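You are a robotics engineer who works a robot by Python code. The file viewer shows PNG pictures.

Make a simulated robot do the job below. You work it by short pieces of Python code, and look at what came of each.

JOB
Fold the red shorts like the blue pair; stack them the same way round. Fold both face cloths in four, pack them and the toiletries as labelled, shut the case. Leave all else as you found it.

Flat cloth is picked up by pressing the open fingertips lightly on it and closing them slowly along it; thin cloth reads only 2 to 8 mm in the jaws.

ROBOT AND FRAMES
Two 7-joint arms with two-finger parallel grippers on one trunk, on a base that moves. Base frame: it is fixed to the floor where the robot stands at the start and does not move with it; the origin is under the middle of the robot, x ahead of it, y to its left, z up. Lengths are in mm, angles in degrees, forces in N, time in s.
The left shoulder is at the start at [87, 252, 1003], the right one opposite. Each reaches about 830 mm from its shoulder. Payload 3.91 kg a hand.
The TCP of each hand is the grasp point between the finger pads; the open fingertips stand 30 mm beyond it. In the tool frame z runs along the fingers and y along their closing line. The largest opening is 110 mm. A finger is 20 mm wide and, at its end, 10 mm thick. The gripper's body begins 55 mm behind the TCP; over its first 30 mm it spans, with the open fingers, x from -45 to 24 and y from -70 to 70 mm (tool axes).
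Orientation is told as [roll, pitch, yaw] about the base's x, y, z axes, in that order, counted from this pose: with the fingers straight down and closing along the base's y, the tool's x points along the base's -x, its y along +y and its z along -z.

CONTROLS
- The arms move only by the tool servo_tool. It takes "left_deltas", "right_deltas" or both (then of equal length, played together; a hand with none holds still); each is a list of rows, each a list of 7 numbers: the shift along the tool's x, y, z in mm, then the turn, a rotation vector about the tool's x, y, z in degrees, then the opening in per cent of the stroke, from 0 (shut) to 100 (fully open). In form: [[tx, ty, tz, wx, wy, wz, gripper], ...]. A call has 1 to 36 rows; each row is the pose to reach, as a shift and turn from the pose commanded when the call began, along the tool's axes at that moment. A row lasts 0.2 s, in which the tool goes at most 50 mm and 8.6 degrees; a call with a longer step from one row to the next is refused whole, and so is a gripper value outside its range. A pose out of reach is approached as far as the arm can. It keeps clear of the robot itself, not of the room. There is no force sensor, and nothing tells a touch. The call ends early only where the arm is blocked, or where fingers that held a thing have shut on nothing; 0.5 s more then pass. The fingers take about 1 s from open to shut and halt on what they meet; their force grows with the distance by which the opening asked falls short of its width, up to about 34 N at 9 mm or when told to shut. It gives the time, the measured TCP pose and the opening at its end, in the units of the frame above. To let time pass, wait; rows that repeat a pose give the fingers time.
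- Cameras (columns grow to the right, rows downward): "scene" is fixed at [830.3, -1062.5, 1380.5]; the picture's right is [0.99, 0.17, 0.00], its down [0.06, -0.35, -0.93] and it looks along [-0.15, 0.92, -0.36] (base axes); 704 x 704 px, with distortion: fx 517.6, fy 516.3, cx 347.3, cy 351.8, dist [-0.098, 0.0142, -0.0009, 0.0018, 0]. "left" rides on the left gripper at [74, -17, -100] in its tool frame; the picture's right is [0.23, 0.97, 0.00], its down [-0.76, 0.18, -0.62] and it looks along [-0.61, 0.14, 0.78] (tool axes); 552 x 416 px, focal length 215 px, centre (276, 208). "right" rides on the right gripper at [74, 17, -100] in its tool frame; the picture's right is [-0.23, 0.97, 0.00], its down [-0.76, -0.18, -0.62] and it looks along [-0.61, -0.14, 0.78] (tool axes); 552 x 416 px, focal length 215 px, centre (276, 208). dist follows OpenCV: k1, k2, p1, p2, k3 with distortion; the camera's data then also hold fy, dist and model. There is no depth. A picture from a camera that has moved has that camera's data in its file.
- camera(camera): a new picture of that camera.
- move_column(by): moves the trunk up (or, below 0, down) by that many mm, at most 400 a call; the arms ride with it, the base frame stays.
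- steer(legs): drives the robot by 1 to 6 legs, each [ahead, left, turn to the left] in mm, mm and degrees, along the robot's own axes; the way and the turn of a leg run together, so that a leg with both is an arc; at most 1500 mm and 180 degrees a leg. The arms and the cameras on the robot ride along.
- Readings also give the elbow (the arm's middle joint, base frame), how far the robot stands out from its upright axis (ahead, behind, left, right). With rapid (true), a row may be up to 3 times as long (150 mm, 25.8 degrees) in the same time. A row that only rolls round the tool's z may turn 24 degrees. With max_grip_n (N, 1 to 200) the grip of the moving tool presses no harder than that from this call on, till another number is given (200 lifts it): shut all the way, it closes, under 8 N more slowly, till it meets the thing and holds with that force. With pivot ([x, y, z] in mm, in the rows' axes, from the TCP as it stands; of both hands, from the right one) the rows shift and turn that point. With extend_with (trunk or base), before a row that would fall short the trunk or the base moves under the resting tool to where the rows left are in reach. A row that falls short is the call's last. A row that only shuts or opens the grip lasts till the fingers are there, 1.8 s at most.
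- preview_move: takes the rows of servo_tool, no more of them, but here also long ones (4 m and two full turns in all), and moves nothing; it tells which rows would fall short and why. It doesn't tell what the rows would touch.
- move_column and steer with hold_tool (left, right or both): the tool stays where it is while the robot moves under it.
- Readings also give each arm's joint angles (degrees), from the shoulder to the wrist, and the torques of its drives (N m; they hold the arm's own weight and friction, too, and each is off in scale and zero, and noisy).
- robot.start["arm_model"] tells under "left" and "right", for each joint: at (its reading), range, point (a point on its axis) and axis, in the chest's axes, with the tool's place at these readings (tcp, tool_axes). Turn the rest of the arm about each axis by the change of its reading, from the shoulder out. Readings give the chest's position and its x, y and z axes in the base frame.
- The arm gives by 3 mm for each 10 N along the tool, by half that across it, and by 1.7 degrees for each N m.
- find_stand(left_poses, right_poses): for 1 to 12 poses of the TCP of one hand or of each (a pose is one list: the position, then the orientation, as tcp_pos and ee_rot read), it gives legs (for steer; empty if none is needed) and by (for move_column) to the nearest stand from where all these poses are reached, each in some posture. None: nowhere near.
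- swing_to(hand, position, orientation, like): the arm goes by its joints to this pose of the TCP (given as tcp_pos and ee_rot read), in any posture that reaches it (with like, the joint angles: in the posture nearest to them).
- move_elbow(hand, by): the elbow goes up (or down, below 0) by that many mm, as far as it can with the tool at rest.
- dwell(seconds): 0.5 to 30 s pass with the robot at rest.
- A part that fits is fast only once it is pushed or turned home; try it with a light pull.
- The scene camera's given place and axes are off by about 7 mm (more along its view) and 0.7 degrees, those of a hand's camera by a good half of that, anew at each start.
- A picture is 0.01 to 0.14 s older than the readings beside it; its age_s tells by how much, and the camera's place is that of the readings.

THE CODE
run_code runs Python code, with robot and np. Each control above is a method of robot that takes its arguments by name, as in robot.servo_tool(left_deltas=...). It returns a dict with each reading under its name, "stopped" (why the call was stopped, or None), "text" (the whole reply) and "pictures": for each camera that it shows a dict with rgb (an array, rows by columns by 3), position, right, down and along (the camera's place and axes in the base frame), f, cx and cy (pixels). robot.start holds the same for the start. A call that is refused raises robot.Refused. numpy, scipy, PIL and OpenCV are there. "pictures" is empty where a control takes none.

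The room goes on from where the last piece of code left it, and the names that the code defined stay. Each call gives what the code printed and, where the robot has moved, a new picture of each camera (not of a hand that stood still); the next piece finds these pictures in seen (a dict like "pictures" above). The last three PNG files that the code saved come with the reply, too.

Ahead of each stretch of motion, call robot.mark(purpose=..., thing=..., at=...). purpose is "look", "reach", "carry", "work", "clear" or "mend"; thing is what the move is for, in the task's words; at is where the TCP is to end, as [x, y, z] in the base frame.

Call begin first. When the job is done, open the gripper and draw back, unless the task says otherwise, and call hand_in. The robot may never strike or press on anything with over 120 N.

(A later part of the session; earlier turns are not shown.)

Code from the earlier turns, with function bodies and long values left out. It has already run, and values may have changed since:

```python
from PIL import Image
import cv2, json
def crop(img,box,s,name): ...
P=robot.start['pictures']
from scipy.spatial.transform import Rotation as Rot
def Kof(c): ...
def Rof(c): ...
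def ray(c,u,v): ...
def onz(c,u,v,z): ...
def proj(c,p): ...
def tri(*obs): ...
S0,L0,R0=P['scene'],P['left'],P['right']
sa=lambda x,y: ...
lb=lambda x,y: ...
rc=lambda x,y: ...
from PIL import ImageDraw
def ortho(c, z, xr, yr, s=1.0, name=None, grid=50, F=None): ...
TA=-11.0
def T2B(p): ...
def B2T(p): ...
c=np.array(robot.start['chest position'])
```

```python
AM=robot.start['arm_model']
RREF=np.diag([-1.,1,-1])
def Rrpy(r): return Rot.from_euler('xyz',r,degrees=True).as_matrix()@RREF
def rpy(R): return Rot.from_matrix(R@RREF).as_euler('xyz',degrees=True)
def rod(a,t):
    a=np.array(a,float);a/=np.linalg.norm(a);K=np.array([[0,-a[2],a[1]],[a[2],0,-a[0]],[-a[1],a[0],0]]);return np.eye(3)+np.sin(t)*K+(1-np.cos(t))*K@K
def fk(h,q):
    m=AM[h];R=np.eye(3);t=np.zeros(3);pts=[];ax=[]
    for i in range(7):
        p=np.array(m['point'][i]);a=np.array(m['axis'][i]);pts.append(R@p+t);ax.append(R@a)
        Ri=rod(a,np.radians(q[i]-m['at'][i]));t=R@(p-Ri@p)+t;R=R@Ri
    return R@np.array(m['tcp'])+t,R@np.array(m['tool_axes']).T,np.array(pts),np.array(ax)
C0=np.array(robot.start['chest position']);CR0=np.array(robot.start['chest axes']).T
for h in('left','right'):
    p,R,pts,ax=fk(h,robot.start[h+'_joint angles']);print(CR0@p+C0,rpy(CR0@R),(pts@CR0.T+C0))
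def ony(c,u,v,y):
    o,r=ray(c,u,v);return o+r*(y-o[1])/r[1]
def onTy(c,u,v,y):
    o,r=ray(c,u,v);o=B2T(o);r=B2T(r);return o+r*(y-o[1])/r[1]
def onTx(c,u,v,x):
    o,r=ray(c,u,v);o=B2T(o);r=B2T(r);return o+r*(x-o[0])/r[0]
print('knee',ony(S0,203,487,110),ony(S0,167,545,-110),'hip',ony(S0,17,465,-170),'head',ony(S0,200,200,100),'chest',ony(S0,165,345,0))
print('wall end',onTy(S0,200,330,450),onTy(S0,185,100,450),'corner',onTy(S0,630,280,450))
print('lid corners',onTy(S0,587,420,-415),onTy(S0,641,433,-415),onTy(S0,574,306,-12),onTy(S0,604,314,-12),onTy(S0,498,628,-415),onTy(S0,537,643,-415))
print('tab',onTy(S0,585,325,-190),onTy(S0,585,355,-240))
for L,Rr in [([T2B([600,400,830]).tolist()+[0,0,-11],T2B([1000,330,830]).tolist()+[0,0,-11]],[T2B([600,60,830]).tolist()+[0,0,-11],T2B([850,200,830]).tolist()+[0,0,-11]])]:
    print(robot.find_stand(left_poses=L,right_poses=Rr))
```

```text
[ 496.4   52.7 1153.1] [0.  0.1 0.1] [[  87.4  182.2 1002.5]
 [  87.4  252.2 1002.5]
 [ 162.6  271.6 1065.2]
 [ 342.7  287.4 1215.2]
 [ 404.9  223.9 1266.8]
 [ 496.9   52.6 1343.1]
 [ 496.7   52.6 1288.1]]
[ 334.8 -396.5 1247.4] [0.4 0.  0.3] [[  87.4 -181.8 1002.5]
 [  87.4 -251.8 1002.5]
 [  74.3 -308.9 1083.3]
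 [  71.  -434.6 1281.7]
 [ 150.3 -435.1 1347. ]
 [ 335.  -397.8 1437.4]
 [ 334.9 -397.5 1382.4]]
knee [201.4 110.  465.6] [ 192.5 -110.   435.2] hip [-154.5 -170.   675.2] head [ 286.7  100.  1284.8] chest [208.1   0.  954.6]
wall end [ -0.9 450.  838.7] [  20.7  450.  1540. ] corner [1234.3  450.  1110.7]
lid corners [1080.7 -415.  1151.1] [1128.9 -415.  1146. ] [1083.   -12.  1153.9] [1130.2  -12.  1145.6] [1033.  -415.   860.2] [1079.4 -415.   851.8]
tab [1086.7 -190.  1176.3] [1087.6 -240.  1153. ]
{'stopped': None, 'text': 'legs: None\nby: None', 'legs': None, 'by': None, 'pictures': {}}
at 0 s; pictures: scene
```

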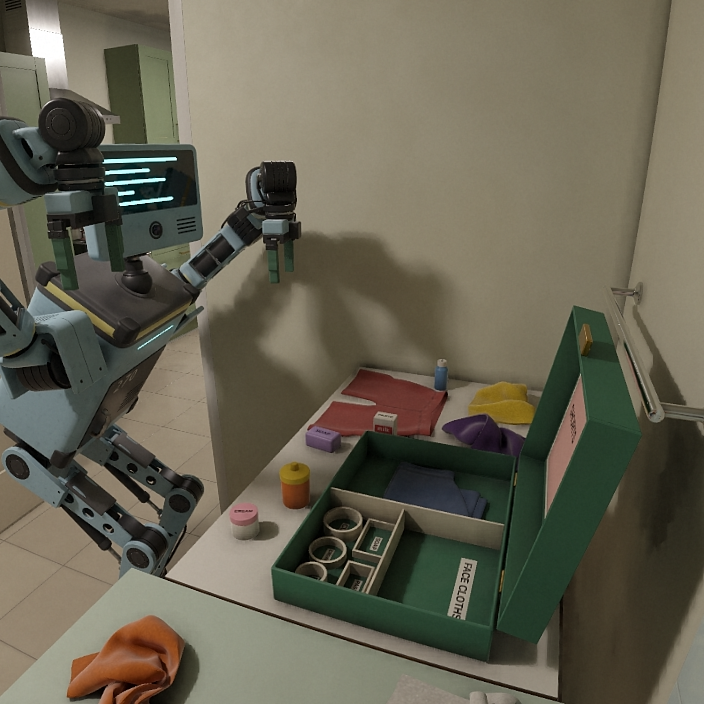

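```python
def ik_all(h,pc,Rc,n=72):
    """all postures (chest frame target) over the swivel angle"""
    m=AM[h];q0=np.array(m['at']);rg=np.array(m['range'])
    p0,Rz0,pts,ax=fk(h,q0);ax=ax/np.linalg.norm(ax,axis=1)[:,None]
    S,E0,W0=pts[1],pts[3],pts[5]
    W=pc+Rc@Rz0.T@(W0-p0);d=np.linalg.norm(W-S)
    qs=np.linspace(rg[3,0],rg[3,1],143)
    ds=np.array([np.linalg.norm(E0+rod(ax[3],np.radians(q-q0[3]))@(W0-E0)-S) for q in qs]) if h not in ik_all.c else ik_all.c[h]
    ik_all.c[h]=ds
    if d>ds.max() or d<ds.min(): return []
    k=np.argmax(ds);q4=np.interp(d,ds[k:][::-1],qs[k:][::-1])
    R4=rod(ax[3],np.radians(q4-q0[3]));w=E0+R4@(W0-E0)-S
    u=(W-S)/d;v=w/np.linalg.norm(w);cr=np.cross(v,u)
    Ra=rod(cr,np.arctan2(np.linalg.norm(cr),v@u))
    def three(R,a1,a2,a3):
        # R=rod(a1,t1)rod(a2,t2)rod(a3,t3)
        t=R@a3;A=a1@a3-(a1@a2)*(a2@a3);B=a1@np.cross(a2,a3);Cc=a1@t-(a1@a2)*(a2@a3);r=np.hypot(A,B)
        if abs(Cc)>r: return []
        out=[]
        for s in(1,-1):
            t2=np.arctan2(B,A)+s*np.arccos(Cc/r);x=rod(a2,t2)@a3
            xp=x-a1*(a1@x);tp=t-a1*(a1@t);t1=np.arctan2(a1@np.cross(xp,tp),xp@tp)
            M=(rod(a1,t1)@rod(a2,t2)).T@R;rv=Rot.from_matrix(M).as_rotvec();out.append(np.degrees([t1,t2,rv@a3]))
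        return out
    res=[]
    for ps in np.linspace(0,2*np.pi,n,endpoint=False):
        Rs=rod(u,ps)@Ra
        for a in three(Rs,*ax[:3]):
            qa=(q0[:3]+a+180)%360-180
            if (qa<rg[:3,0]).any() or (qa>rg[:3,1]).any(): continue
            Rw=(Rs@R4).T@Rc@Rz0.T
            for b in three(Rw,*ax[4:]):
                qb=(q0[4:]+b+180)%360-180
                if (qb<rg[4:,0]).any() or (qb>rg[4:,1]).any(): continue
                q=np.r_[qa,q4,qb];res.append((q,S+Rs@(E0-S),min((q-rg[:,0]).min(),(rg[:,1]-q).min())))
    return res
ik_all.c={}
def chestT(bx,by,hd,cx=71,cz=1014,bow=35.6):
    Rz=Rot.from_euler('z',hd,degrees=True).as_matrix()
    return np.array([bx,by,0])+Rz@np.array([cx,0,cz]),Rz@Rot.from_euler('y',bow,degrees=True).as_matrix()
def chk(h,p,r,ch,verbose=True):
    c,CR=ch;R=Rrpy(r) if np.ndim(r)==1 else r
    s=ik_all(h,CR.T@(np.array(p,float)-c),CR.T@R,36)
    if not s: return None
    E=np.array([c+CR@x[1] for x in s]);mg=np.array([x[2] for x in s]);k=mg.argmax()
    return dict(n=len(s),best=s[k][0].round(),mg=mg[k].round(),E=E[k].round(),Ey=(E[:,1].min().round(),E[:,1].max().round()))
for ch in [chestT(250,-20,15),chestT(280,-20,15,50,1150,22)]:
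    print('---')
    for h,p,r in [('left',[600,400,830],[0,0,0]),('left',[600,400,830],[0,0,90]),('left',[820,330,830],[0,0,0]),('left',[950,300,830],[0,-20,0]),('left',[650,300,1100],[0,0,0]),('right',[600,60,830],[0,0,0]),('right',[820,110,830],[0,0,0]),('right',[700,200,1100],[0,0,0]),('right',[930,-300,840],[0,0,0])]:
        print(h,p,r,chk(h,p,r,ch))
print(robot.find_stand(left_poses=[T2B([950,330,830]).tolist()+[0,0,-11]])['text'])
print(robot.find_stand(left_poses=[T2B([600,350,830]).tolist()+[0,0,-11],T2B([820,330,830]).tolist()+[0,0,-11]],right_poses=[T2B([600,60,830]).tolist()+[0,0,-11],T2B([820,100,830]).tolist()+[0,0,-11]])['text'])
```

```text
---
left [600, 400, 830] [0, 0, 0] {'n': 24, 'best': array([ -25.,  116.,   58.,  122.,  -82.,   80., -142.]), 'mg': np.float64(22.0), 'E': array([ 344.,  564., 1072.]), 'Ey': (np.float64(472.0), np.float64(571.0))}
left [600, 400, 830] [0, 0, 90] {'n': 24, 'best': array([-25., 116.,  58., 122., -82.,  80., -52.]), 'mg': np.float64(22.0), 'E': array([ 344.,  564., 1072.]), 'Ey': (np.float64(472.0), np.float64(571.0))}
left [820, 330, 830] [0, 0, 0] {'n': 20, 'best': array([ 140.,   25., -112.,   70.,  107.,  -80.,   26.]), 'mg': np.float64(30.0), 'E': array([ 535.,  438., 1067.]), 'Ey': (np.float64(391.0), np.float64(448.0))}
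left [950, 300, 830] [0, -20, 0] {'n': 33, 'best': array([125.,  10., -87.,  42.,  81., -73.,  18.]), 'mg': np.float64(33.0), 'E': array([ 583.,  362., 1001.]), 'Ey': (np.float64(227.0), np.float64(362.0))}
left [650, 300, 1100] [0, 0, 0] {'n': 8, 'best': array([ -16.,  141.,   89.,   94.,  122., -110.,   45.]), 'mg': np.float64(5.0), 'E': array([ 432.,  484., 1172.]), 'Ey': (np.float64(458.0), np.float64(484.0))}
right [600, 60, 830] [0, 0, 0] {'n': 16, 'best': array([ 143.,   15., -103.,  122.,  -79.,   74.,  -61.]), 'mg': np.float64(22.0), 'E': array([ 719., -214., 1097.]), 'Ey': (np.float64(-219.0), np.float64(-177.0))}
right [820, 110, 830] [0, 0, 0] {'n': 20, 'best': array([ 139.,    9., -108.,   74.,  -73.,   79., -104.]), 'mg': np.float64(31.0), 'E': array([ 721., -178., 1069.]), 'Ey': (np.float64(-185.0), np.float64(-123.0))}
right [700, 200, 1100] [0, 0, 0] {'n': 8, 'best': array([ 162.,  -11.,  -93.,   50.,  -55.,  105., -100.]), 'mg': np.float64(8.0), 'E': array([ 624.,  -83., 1193.]), 'Ey': (np.float64(-84.0), np.float64(-75.0))}
right [930, -300, 840] [0, 0, 0] {'n': 48, 'best': array([ 144.,   57., -114.,   78.,  101.,  -84.,   34.]), 'mg': np.float64(26.0), 'E': array([ 659., -445., 1055.]), 'Ey': (np.float64(-449.0), np.float64(-95.0))}
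---
left [600, 400, 830] [0, 0, 0] {'n': 24, 'best': array([  68.,   64.,  -61.,  119., -111.,   89., -145.]), 'mg': np.float64(25.0), 'E': array([ 333.,  554., 1037.]), 'Ey': (np.float64(488.0), np.float64(565.0))}
left [600, 400, 830] [0, 0, 90] {'n': 24, 'best': array([  68.,   64.,  -61.,  119., -111.,   89.,  -55.]), 'mg': np.float64(25.0), 'E': array([ 333.,  554., 1037.]), 'Ey': (np.float64(488.0), np.float64(565.0))}
left [820, 330, 830] [0, 0, 0] {'n': 31, 'best': array([104.,  27., -99.,  70.,  88., -76.,  28.]), 'mg': np.float64(39.0), 'E': array([ 543.,  443., 1096.]), 'Ey': (np.float64(198.0), np.float64(443.0))}
left [950, 300, 830] [0, -20, 0] {'n': 33, 'best': array([100.,  10., -91.,  40.,  79., -59.,  18.]), 'mg': np.float64(33.0), 'E': array([ 588.,  354., 1072.]), 'Ey': (np.float64(217.0), np.float64(354.0))}
left [650, 300, 1100] [0, 0, 0] {'n': 24, 'best': array([ 150.,   46., -110.,  113.,  -63.,   88., -133.]), 'mg': np.float64(20.0), 'E': array([ 421.,  507., 1289.]), 'Ey': (np.float64(465.0), np.float64(521.0))}
right [600, 60, 830] [0, 0, 0] {'n': 24, 'best': array([ 115.,    9., -116.,  118., -100.,   66.,  -54.]), 'mg': np.float64(26.0), 'E': array([ 740., -183., 1149.]), 'Ey': (np.float64(-228.0), np.float64(-61.0))}
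right [820, 110, 830] [0, 0, 0] {'n': 30, 'best': array([  99.,    9.,  -92.,   71., -101.,   82., -101.]), 'mg': np.float64(32.0), 'E': array([ 731., -182., 1068.]), 'Ey': (np.float64(-182.0), np.float64(-74.0))}
right [700, 200, 1100] [0, 0, 0] {'n': 21, 'best': array([132.,  -5., -89.,  73., -71.,  95., -86.]), 'mg': np.float64(18.0), 'E': array([ 694., -107., 1254.]), 'Ey': (np.float64(-108.0), np.float64(-60.0))}
right [930, -300, 840] [0, 0, 0] {'n': 56, 'best': array([ 110.,   57., -107.,   79.,   93.,  -71.,   36.]), 'mg': np.float64(40.0), 'E': array([ 677., -448., 1126.]), 'Ey': (np.float64(-452.0), np.float64(-96.0))}
legs: [[375.0, 0.0, 0.0], [0.0, 0.0, -15.0]]
by: 0.0
legs: [[300.0, 0.0, 0.0]]
by: 0.0
at 0 s; pictures: scene
```

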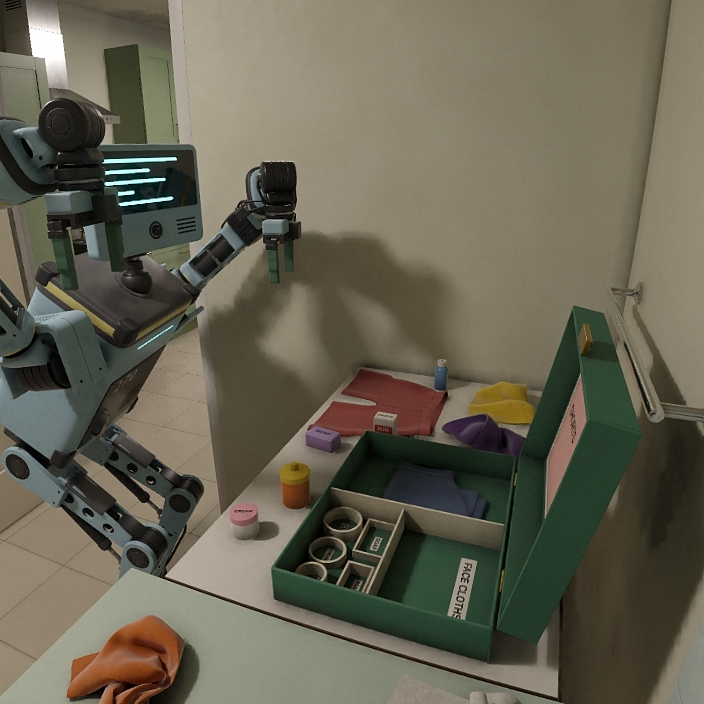

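```python
from scipy.interpolate import PchipInterpolator
from scipy.spatial.transform import Slerp
RTB=Rot.from_euler('z',TA,degrees=True).as_matrix()
H=('left','right');cmd={};grip={'left':110.,'right':110.};last=dict(robot.start)
def meas(h): return B2T(last[h+'_tcp_pos']),RTB.T@Rrpy(last[h+'_ee_rot'])
def sync(hs=H):
    for h in hs: cmd[h]=meas(h)
sync()
def upd(r):
    last.update({k:v for k,v in r.items() if k!='pictures'});return r
def chest(): return B2T(last['chest position']),RTB.T@np.array(last['chest axes']).T
def baseT():
    b=last['robot x, y, heading'];return np.r_[B2T([b[0],b[1],0])[:2],b[2]-TA]
def rep(hs=H):
    if last.get('stopped'): print('STOPPED:',last['stopped'])
    for h in hs:
        p,R=meas(h);print(h,'T',p,rpy(R),'w',last[h+'_width'],'err',p-cmd[h][0],'elbow',B2T(last[h+'_elbow']).round(),'q',np.round(last[h+'_joint angles']))
    print('base',baseT(),'t',last['clock'])
def mark(purpose,thing,at): robot.mark(purpose=purpose,thing=thing,at=[float(v) for v in T2B(at)])
def drive(x,y,hd,hold=None):
    b=baseT();th=hd-b[2];d=np.array([x,y])-b[:2];a=-np.radians(b[2]+th/2)
    v=np.array([np.cos(a)*d[0]-np.sin(a)*d[1],np.sin(a)*d[0]+np.cos(a)*d[1]])/np.sinc(th/360)
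    kw={'hold_tool':hold} if hold else {}
    r=upd(robot.steer(legs=[[float(v[0]),float(v[1]),float(th)]],**kw));sync();return r
def asR(r): return Rrpy(r) if np.ndim(r)==1 else np.array(r)
def rowsof(h,path):
    p0,R0_=cmd[h];return [[*map(float,R0_.T@(p-p0)),*map(float,Rot.from_matrix(R0_.T@R).as_rotvec(degrees=True)),float(np.clip(g/1.1,0,100))] for p,R,g in path]
def plan(h,wps,v=40,w=7.5,start=None):
    """wps: (pos, rot or None, opening or None[, rows]); smooth path through them"""
    p,R,g=start if start is not None else (*cmd[h],grip[h]);Ps=[p];Rs=[R];Gs=[g];Ts=[0]
    for wp in wps:
        p=np.array(wp[0],float) if wp[0] is not None else Ps[-1];R=asR(wp[1]) if wp[1] is not None else Rs[-1];g=wp[2] if wp[2] is not None else Gs[-1]
        ang=np.degrees(Rot.from_matrix(Rs[-1].T@R).magnitude())
        n=wp[3] if len(wp)>3 else max(1,int(np.ceil(max(np.linalg.norm(p-Ps[-1])/v,ang/w))))
        Ps.append(p);Rs.append(R);Gs.append(g);Ts.append(Ts[-1]+n)
    t=np.arange(1,Ts[-1]+1);pp=PchipInterpolator(Ts,np.array(Ps))(t) if len(Ts)>2 else np.array([np.interp(t,Ts,np.array(Ps)[:,i]) for i in range(3)]).T
    rr=Slerp(Ts,Rot.from_matrix(np.array(Rs)))(t).as_matrix();gg=np.interp(t,Ts,Gs)
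    return list(zip(pp,rr,gg))
def maxstep(h,path):
    ps=np.array([cmd[h][0]]+[x[0] for x in path]);rs=Rot.from_matrix(np.array([cmd[h][1]]+[x[1] for x in path]))
    return np.linalg.norm(np.diff(ps,axis=0),axis=1).max(),np.degrees((rs[:-1].inv()*rs[1:]).magnitude()).max()
def run(left=None,right=None,**kw):
    D={h:list(p) for h,p in(('left',left),('right',right)) if p};n=max(len(p) for p in D.values())
    for h in D: D[h]+=[D[h][-1]]*(n-len(D[h]))
    k=int(np.ceil(n/36));ed=np.linspace(0,n,k+1).round().astype(int)
    for a,b in zip(ed[:-1],ed[1:]):
        r=upd(robot.servo_tool(**{h+'_deltas':rowsof(h,D[h][a:b]) for h in D},**kw))
        for h in D: cmd[h]=D[h][b-1][:2];grip[h]=D[h][b-1][2]
        if r['stopped']: print('STOP',r['text']);sync(list(D));return r
    return r
def preview(left=None,right=None):
    D={h:list(p) for h,p in(('left',left),('right',right)) if p};n=max(len(p) for p in D.values())
    for h in D: D[h]+=[D[h][-1]]*(n-len(D[h]))
    ix=np.unique(np.linspace(0,n-1,min(n,36)).round().astype(int))
    print({h:np.round(maxstep(h,D[h]),1) for h in D},n,robot.preview_move(**{h+'_deltas':rowsof(h,[D[h][i] for i in ix]) for h in D})['text'])
def cam(n): return robot.camera(camera=n)['pictures'][n]
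FT=((0,0),TA)
mark('reach','red shorts',[688,127,1153])
r=upd(robot.move_column(by=130,hold_tool='both'));sync();print(r['text'])
r=drive(260,-130,25);print(r['text']);rep()
```

```text
clock: 2.6
left_tcp_pos: [496.3, 52.8, 1151.3]
left_ee_rot: [0.1, 0.3, 0.0]
left_width: 110.0
left_joint angles: [148.9, 16.5, -97.2, 82.4, -60.3, 96.2, -114.4]
left_joint torques: [15.81, 4.38, 9.34, -3.92, -0.05, 0.07, -0.01]
left_elbow: [347.8, 317.8, 1294.0]
right_tcp_pos: [334.6, -396.7, 1246.6]
right_ee_rot: [0.2, 0.1, 0.3]
right_width: 110.0
right_joint angles: [39.9, 137.7, 9.9, 105.6, -37.7, 96.7, -162.5]
right_joint torques: [5.63, 9.89, 5.25, -5.73, 0.08, 0.14, -0.05]
right_elbow: [42.0, -471.9, 1378.1]
trunk travel left (down, up): [-392.0, 123.0]
robot x, y, heading: [-2.3, 2.6, 0.1]
stands out: [550.0, 290.0, 390.0, 550.0]
chest position: [47.9, -0.0, 1136.8]
chest axes: [[0.8863, 0.0, -0.4632], [0.0, 1.0, 0.0], [0.4632, 0.0, 0.8863]]
clock: 5.4
left_tcp_pos: [702.9, -11.4, 1152.3]
left_ee_rot: [0.0, 0.2, 14.0]
left_width: 110.0
left_joint angles: [149.0, 16.5, -97.1, 82.3, -60.3, 96.3, -114.4]
left_joint torques: [15.26, 4.04, 8.94, -3.99, -0.17, 0.01, -0.04]
left_elbow: [493.9, 211.0, 1295.0]
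right_tcp_pos: [654.2, -485.8, 1247.3]
right_ee_rot: [0.3, 0.1, 14.3]
right_width: 110.0
right_joint angles: [39.9, 137.7, 10.0, 105.5, -37.7, 96.8, -162.6]
right_joint torques: [4.85, 9.42, 4.87, -5.68, 0.0, 0.12, -0.03]
right_elbow: [387.0, -629.1, 1377.9]
trunk travel left (down, up): [-391.0, 123.0]
robot x, y, heading: [232.2, -183.8, 13.9]
stands out: [550.0, 290.0, 390.0, 550.0]
chest position: [280.7, -169.7, 1136.7]
chest axes: [[0.86, 0.2131, -0.4638], [-0.2404, 0.9707, 0.0003], [0.4502, 0.1112, 0.886]]
left T [ 692.2  122.9 1152.3] [ 0.   0.2 25. ] w 110.0 err [0. 0. 0.] elbow [ 445.  301. 1295.] q [ 149.   16.  -97.   82.  -60.   96. -114.]
right T [ 734.9 -352.  1247.3] [ 0.3  0.1 25.3] w 110.0 err [0. 0. 0.] elbow [ 500. -544. 1378.] q [  40.  138.   10.  106.  -38.   97. -163.]
base [ 263.  -136.1   24.9] t 5.4
at 5 s; pictures: scene, right, left
```

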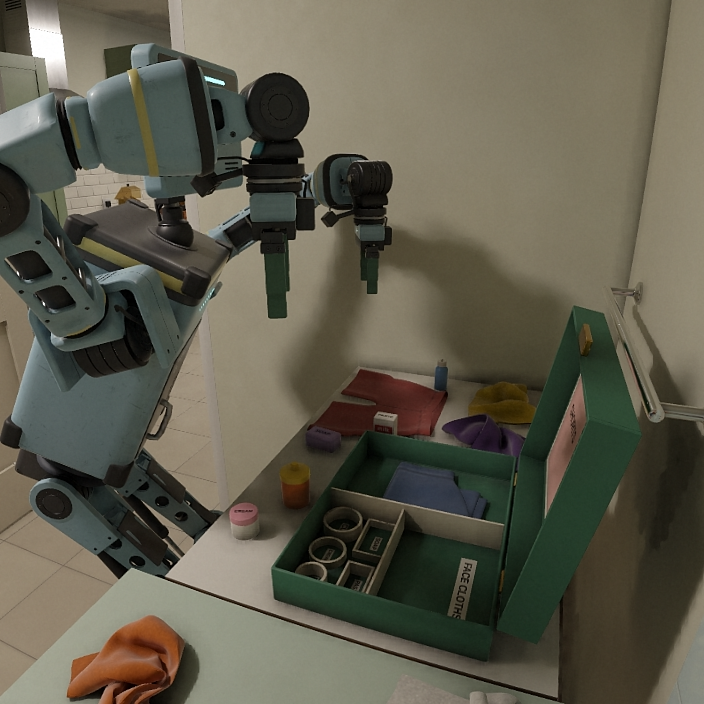

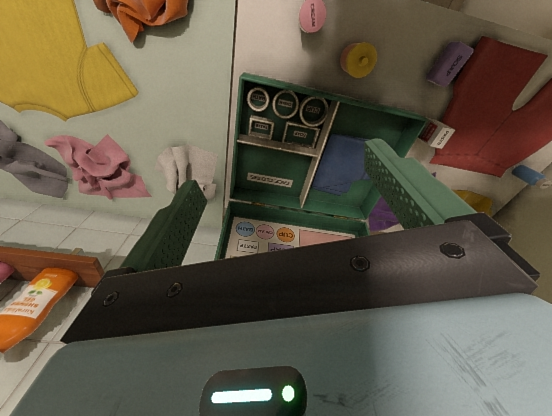

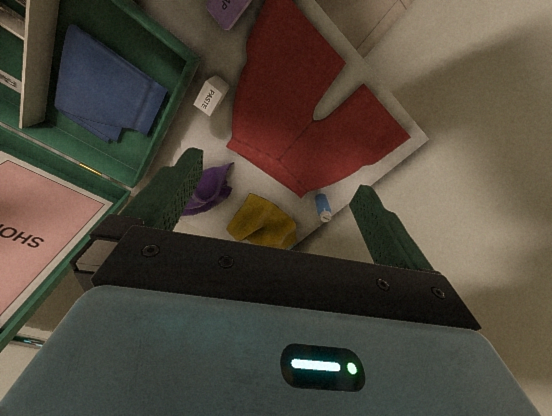

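```python
L1,R1,S1=seen['left'],seen['right'],seen['scene']
def avg(n,k=6):
    cs=[cam(n) for _ in range(k)];c=dict(cs[-1]);c['rgb']=np.mean([x['rgb'] for x in cs],0).round().astype('u1');return c
L1=avg('left');R1=avg('right');S1=avg('scene')
def gam(c,g=0.7):
    c=dict(c);c['rgb']=(255*(c['rgb']/255.)**g).astype('u1');return c
ortho(gam(L1),800,(530,1150),(-250,470),1.8,'a.png',F=FT)
ortho(gam(L1),815,(760,1030),(-240,10),4,'b.png',F=FT,grid=0)
ortho(gam(R1),805,(530,1150),(-470,250),1.8,'c.png',F=FT)
```

```text
at 5 s; pictures: a.png, b.png, c.png
```

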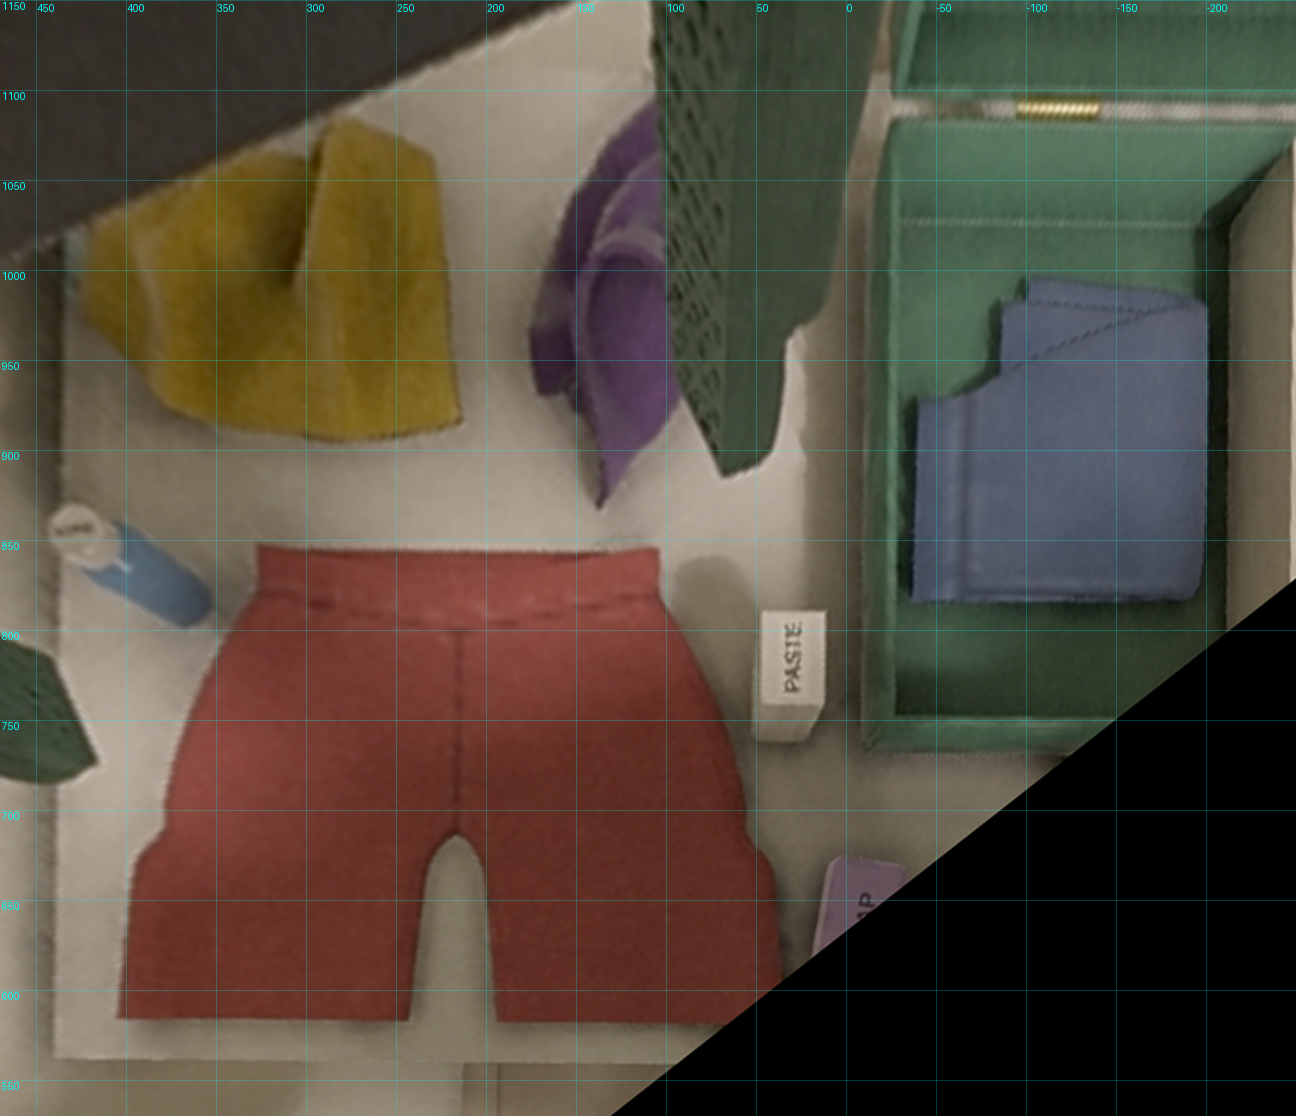

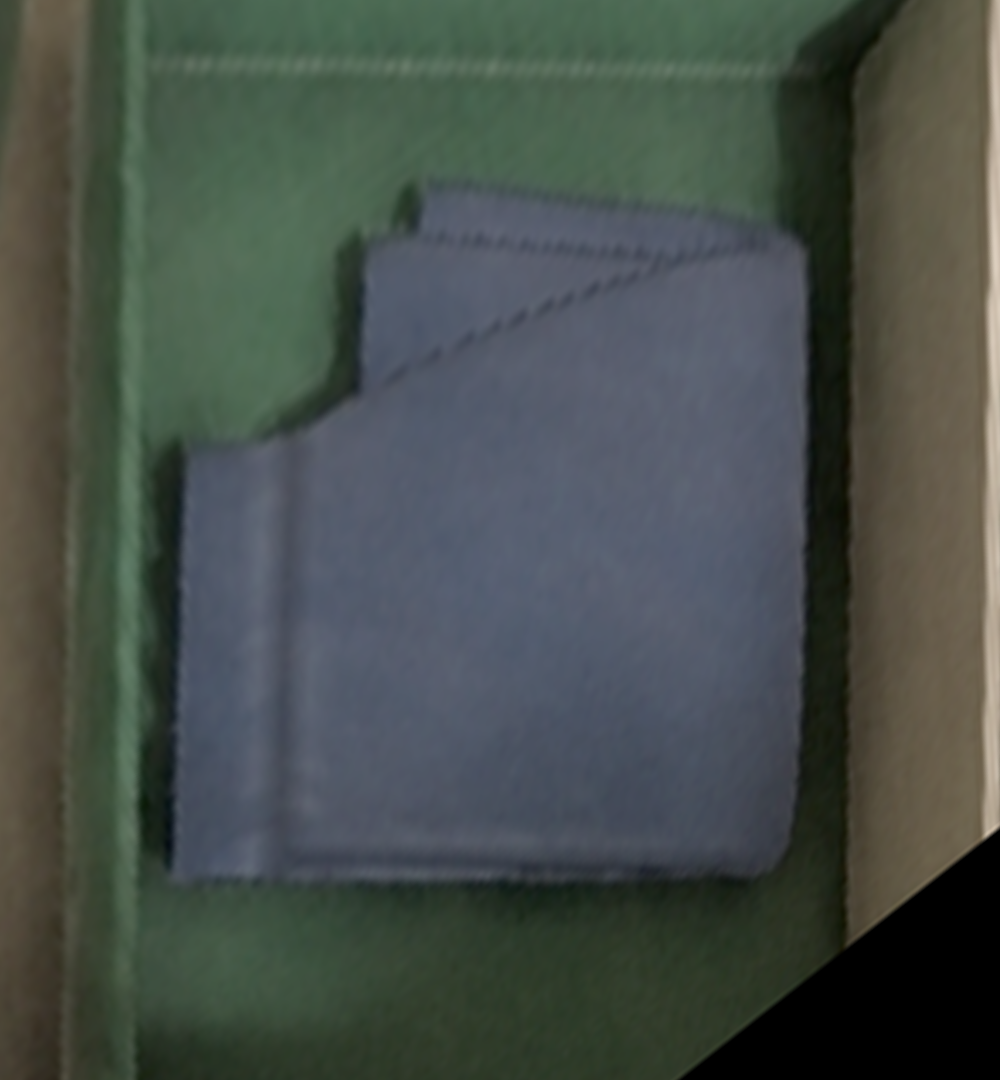

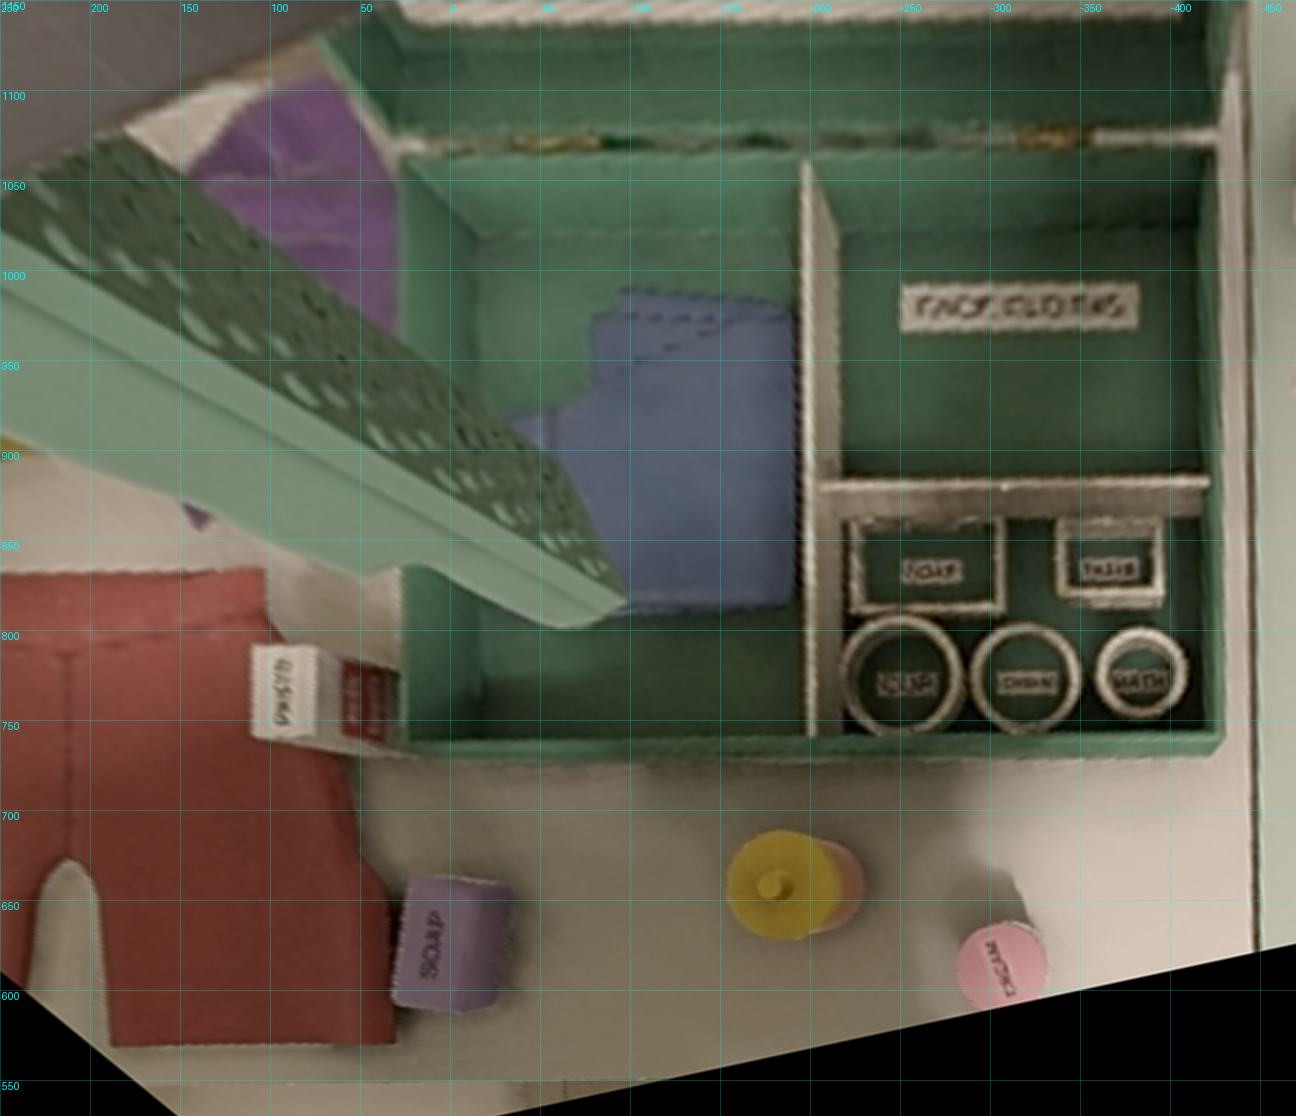

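```python
crop(gam(S1)['rgb'],(295,350,465,450),8,'a.png')
crop(gam(S1)['rgb'],(430,370,545,465),10,'b.png')
crop(gam(L1)['rgb'],(170,0,440,260),5,'c.png')
```

```text
at 5 s; pictures: a.png, b.png, c.png
```

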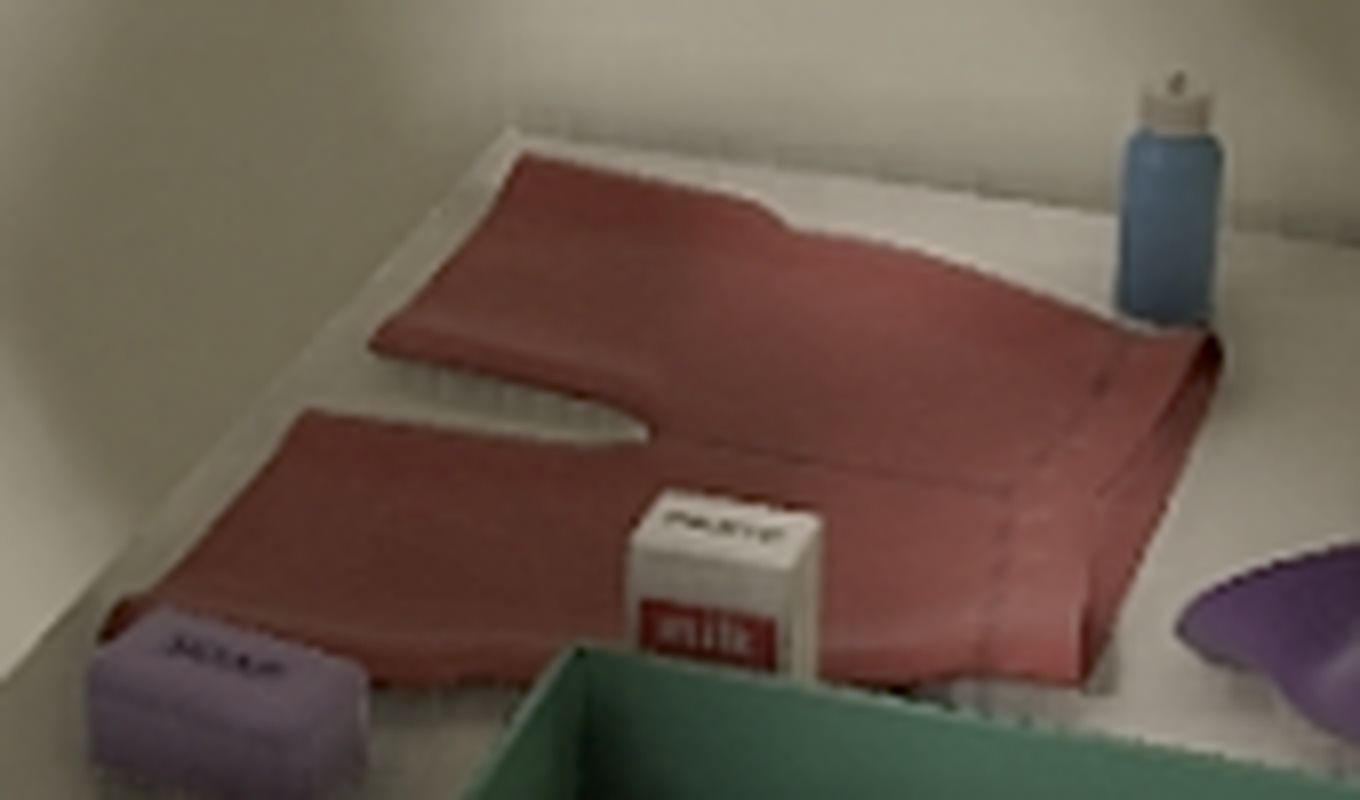

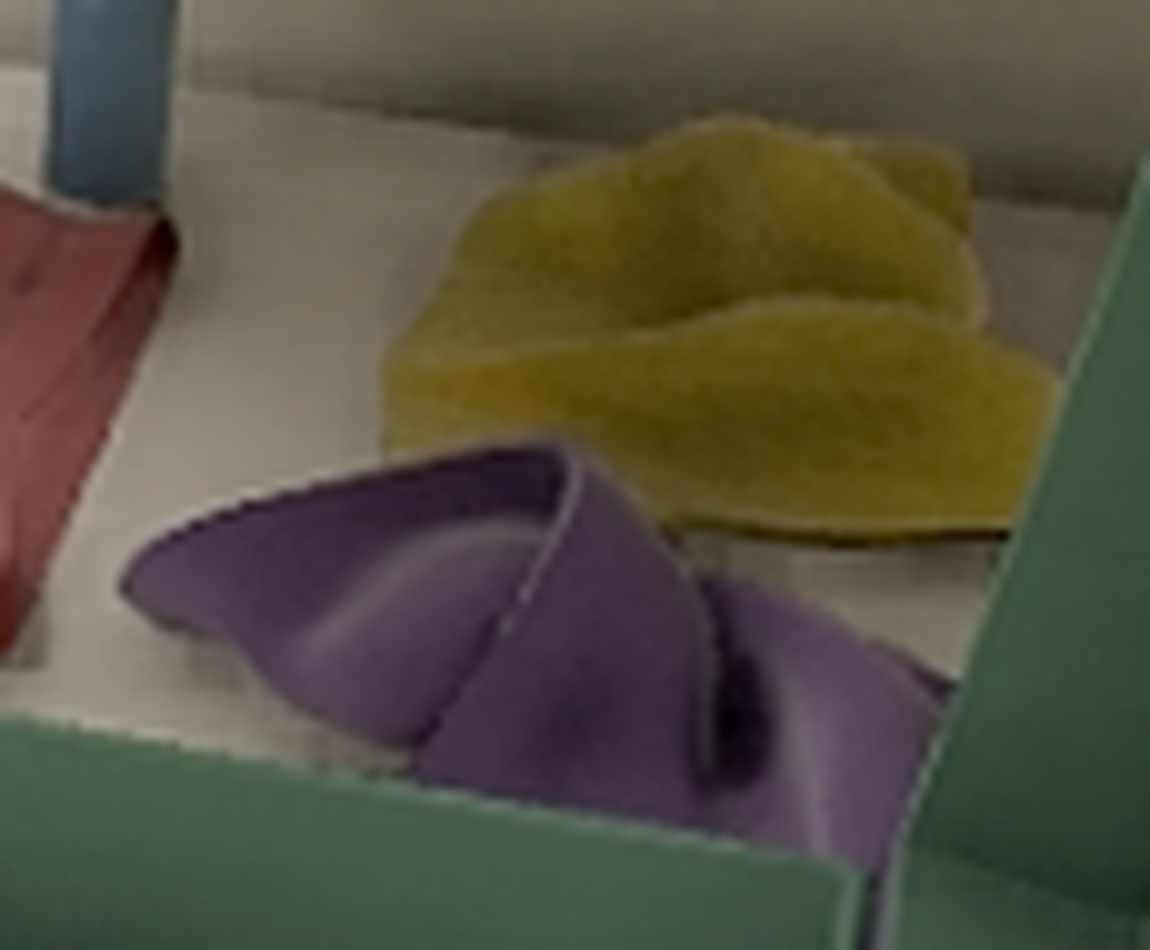

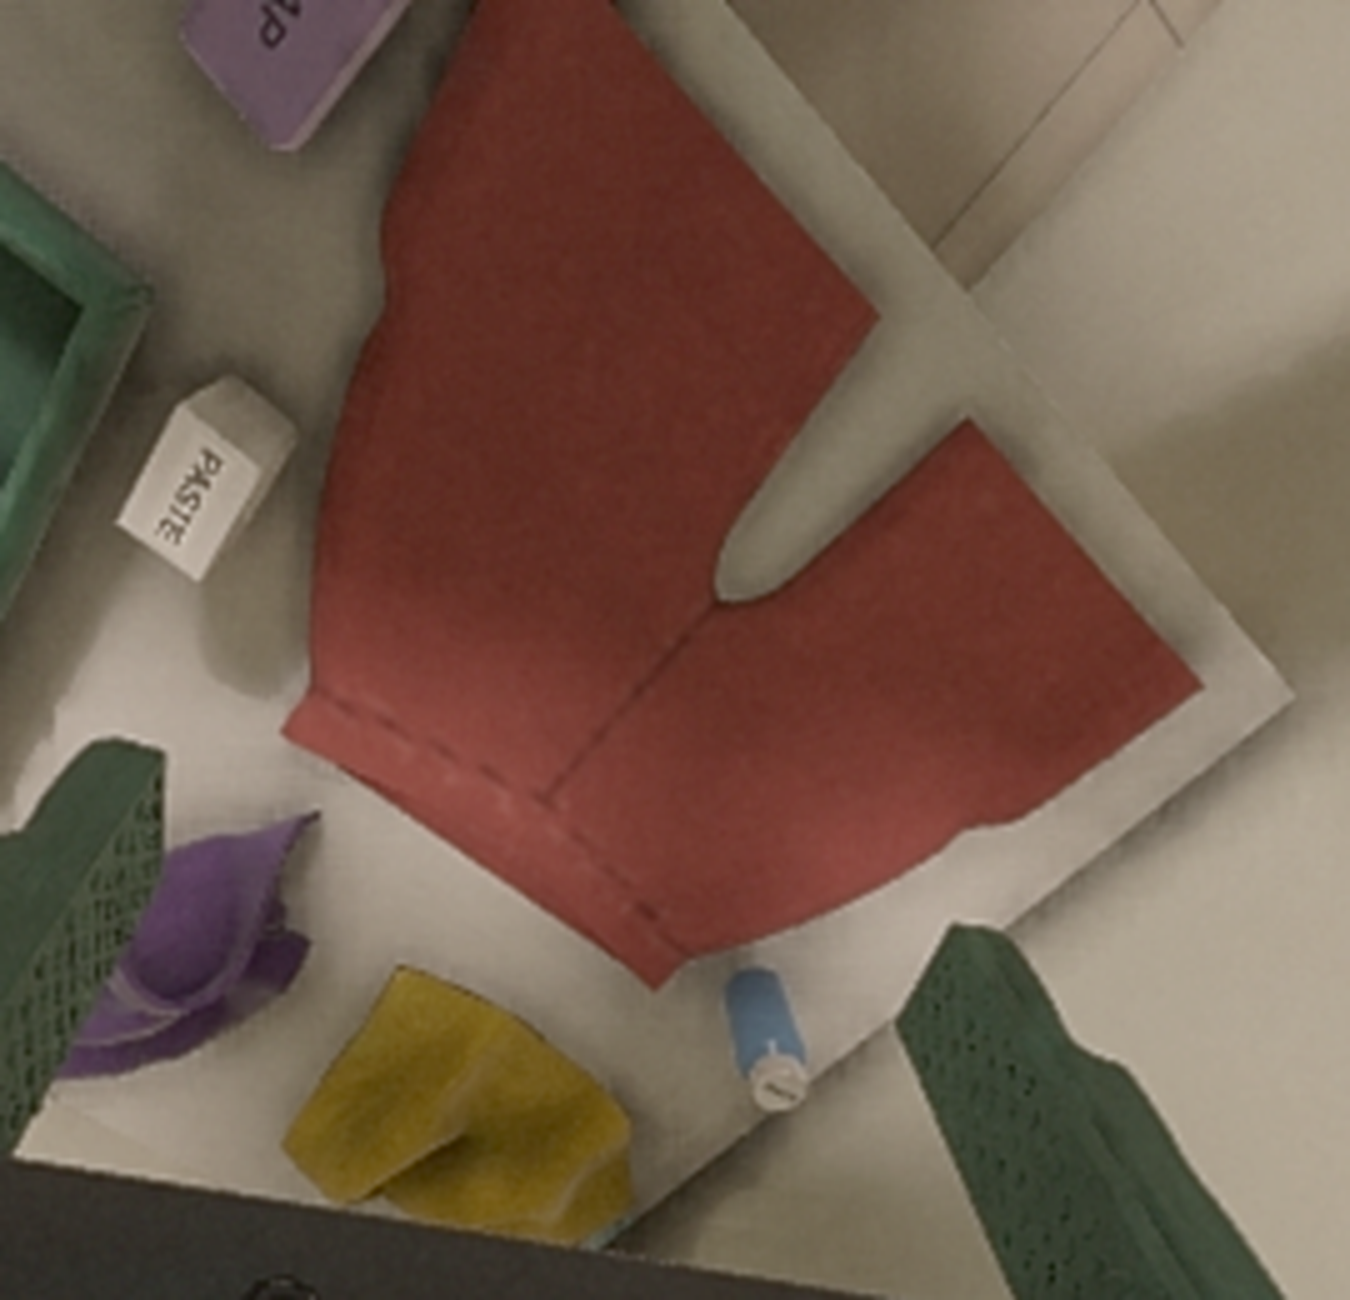

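```python
def o2px(c,px,py,z,xr,yr,s):
    return proj(c,T2B([xr[1]-py/s,yr[1]-px/s,z]))[0]
def tipsview(c,h,pose,w,box,s,name):
    im=Image.fromarray(gam(c)['rgb']).crop(box).resize((int((box[2]-box[0])*s),int((box[3]-box[1])*s)),Image.LANCZOS);d=ImageDraw.Draw(im)
    for sg in(1,-1):
        q=np.array([[10,w/2,30],[-10,w/2,30],[-10,w/2+10,30],[10,w/2+10,30],[10,w/2,30],[10,w/2,-30],[-10,w/2,-30],[-10,w/2,30]])*[1,sg,1]
        uv=(proj(c,T2B(pose[0]+q@pose[1].T))+.5-box[:2])*s;d.line([tuple(x) for x in uv],fill=(255,0,0))
    im.save(name)
tipsview(L1,'left',meas('left'),110,(130,120,430,270),4.5,'a.png')
tipsview(R1,'right',meas('right'),110,(130,120,430,270),4.5,'b.png')
im=Image.fromarray(gam(S1)['rgb']).crop((240,200,420,340)).resize((1260,980),Image.LANCZOS);d=ImageDraw.Draw(im)
for h in H:
    pose=meas(h);w=110
    for sg in(1,-1):
        q=np.array([[10,w/2,30],[-10,w/2,30],[-10,w/2+10,30],[10,w/2+10,30],[10,w/2,30],[10,w/2,-30],[-10,w/2,-30],[-10,w/2,30]])*[1,sg,1]
        uv=(proj(S1,T2B(pose[0]+q@pose[1].T))+.5-(240,200))*7;d.line([tuple(x) for x in uv],fill=(255,0,0))
im.save('c.png')
```

```text
at 5 s; pictures: a.png, b.png, c.png
```

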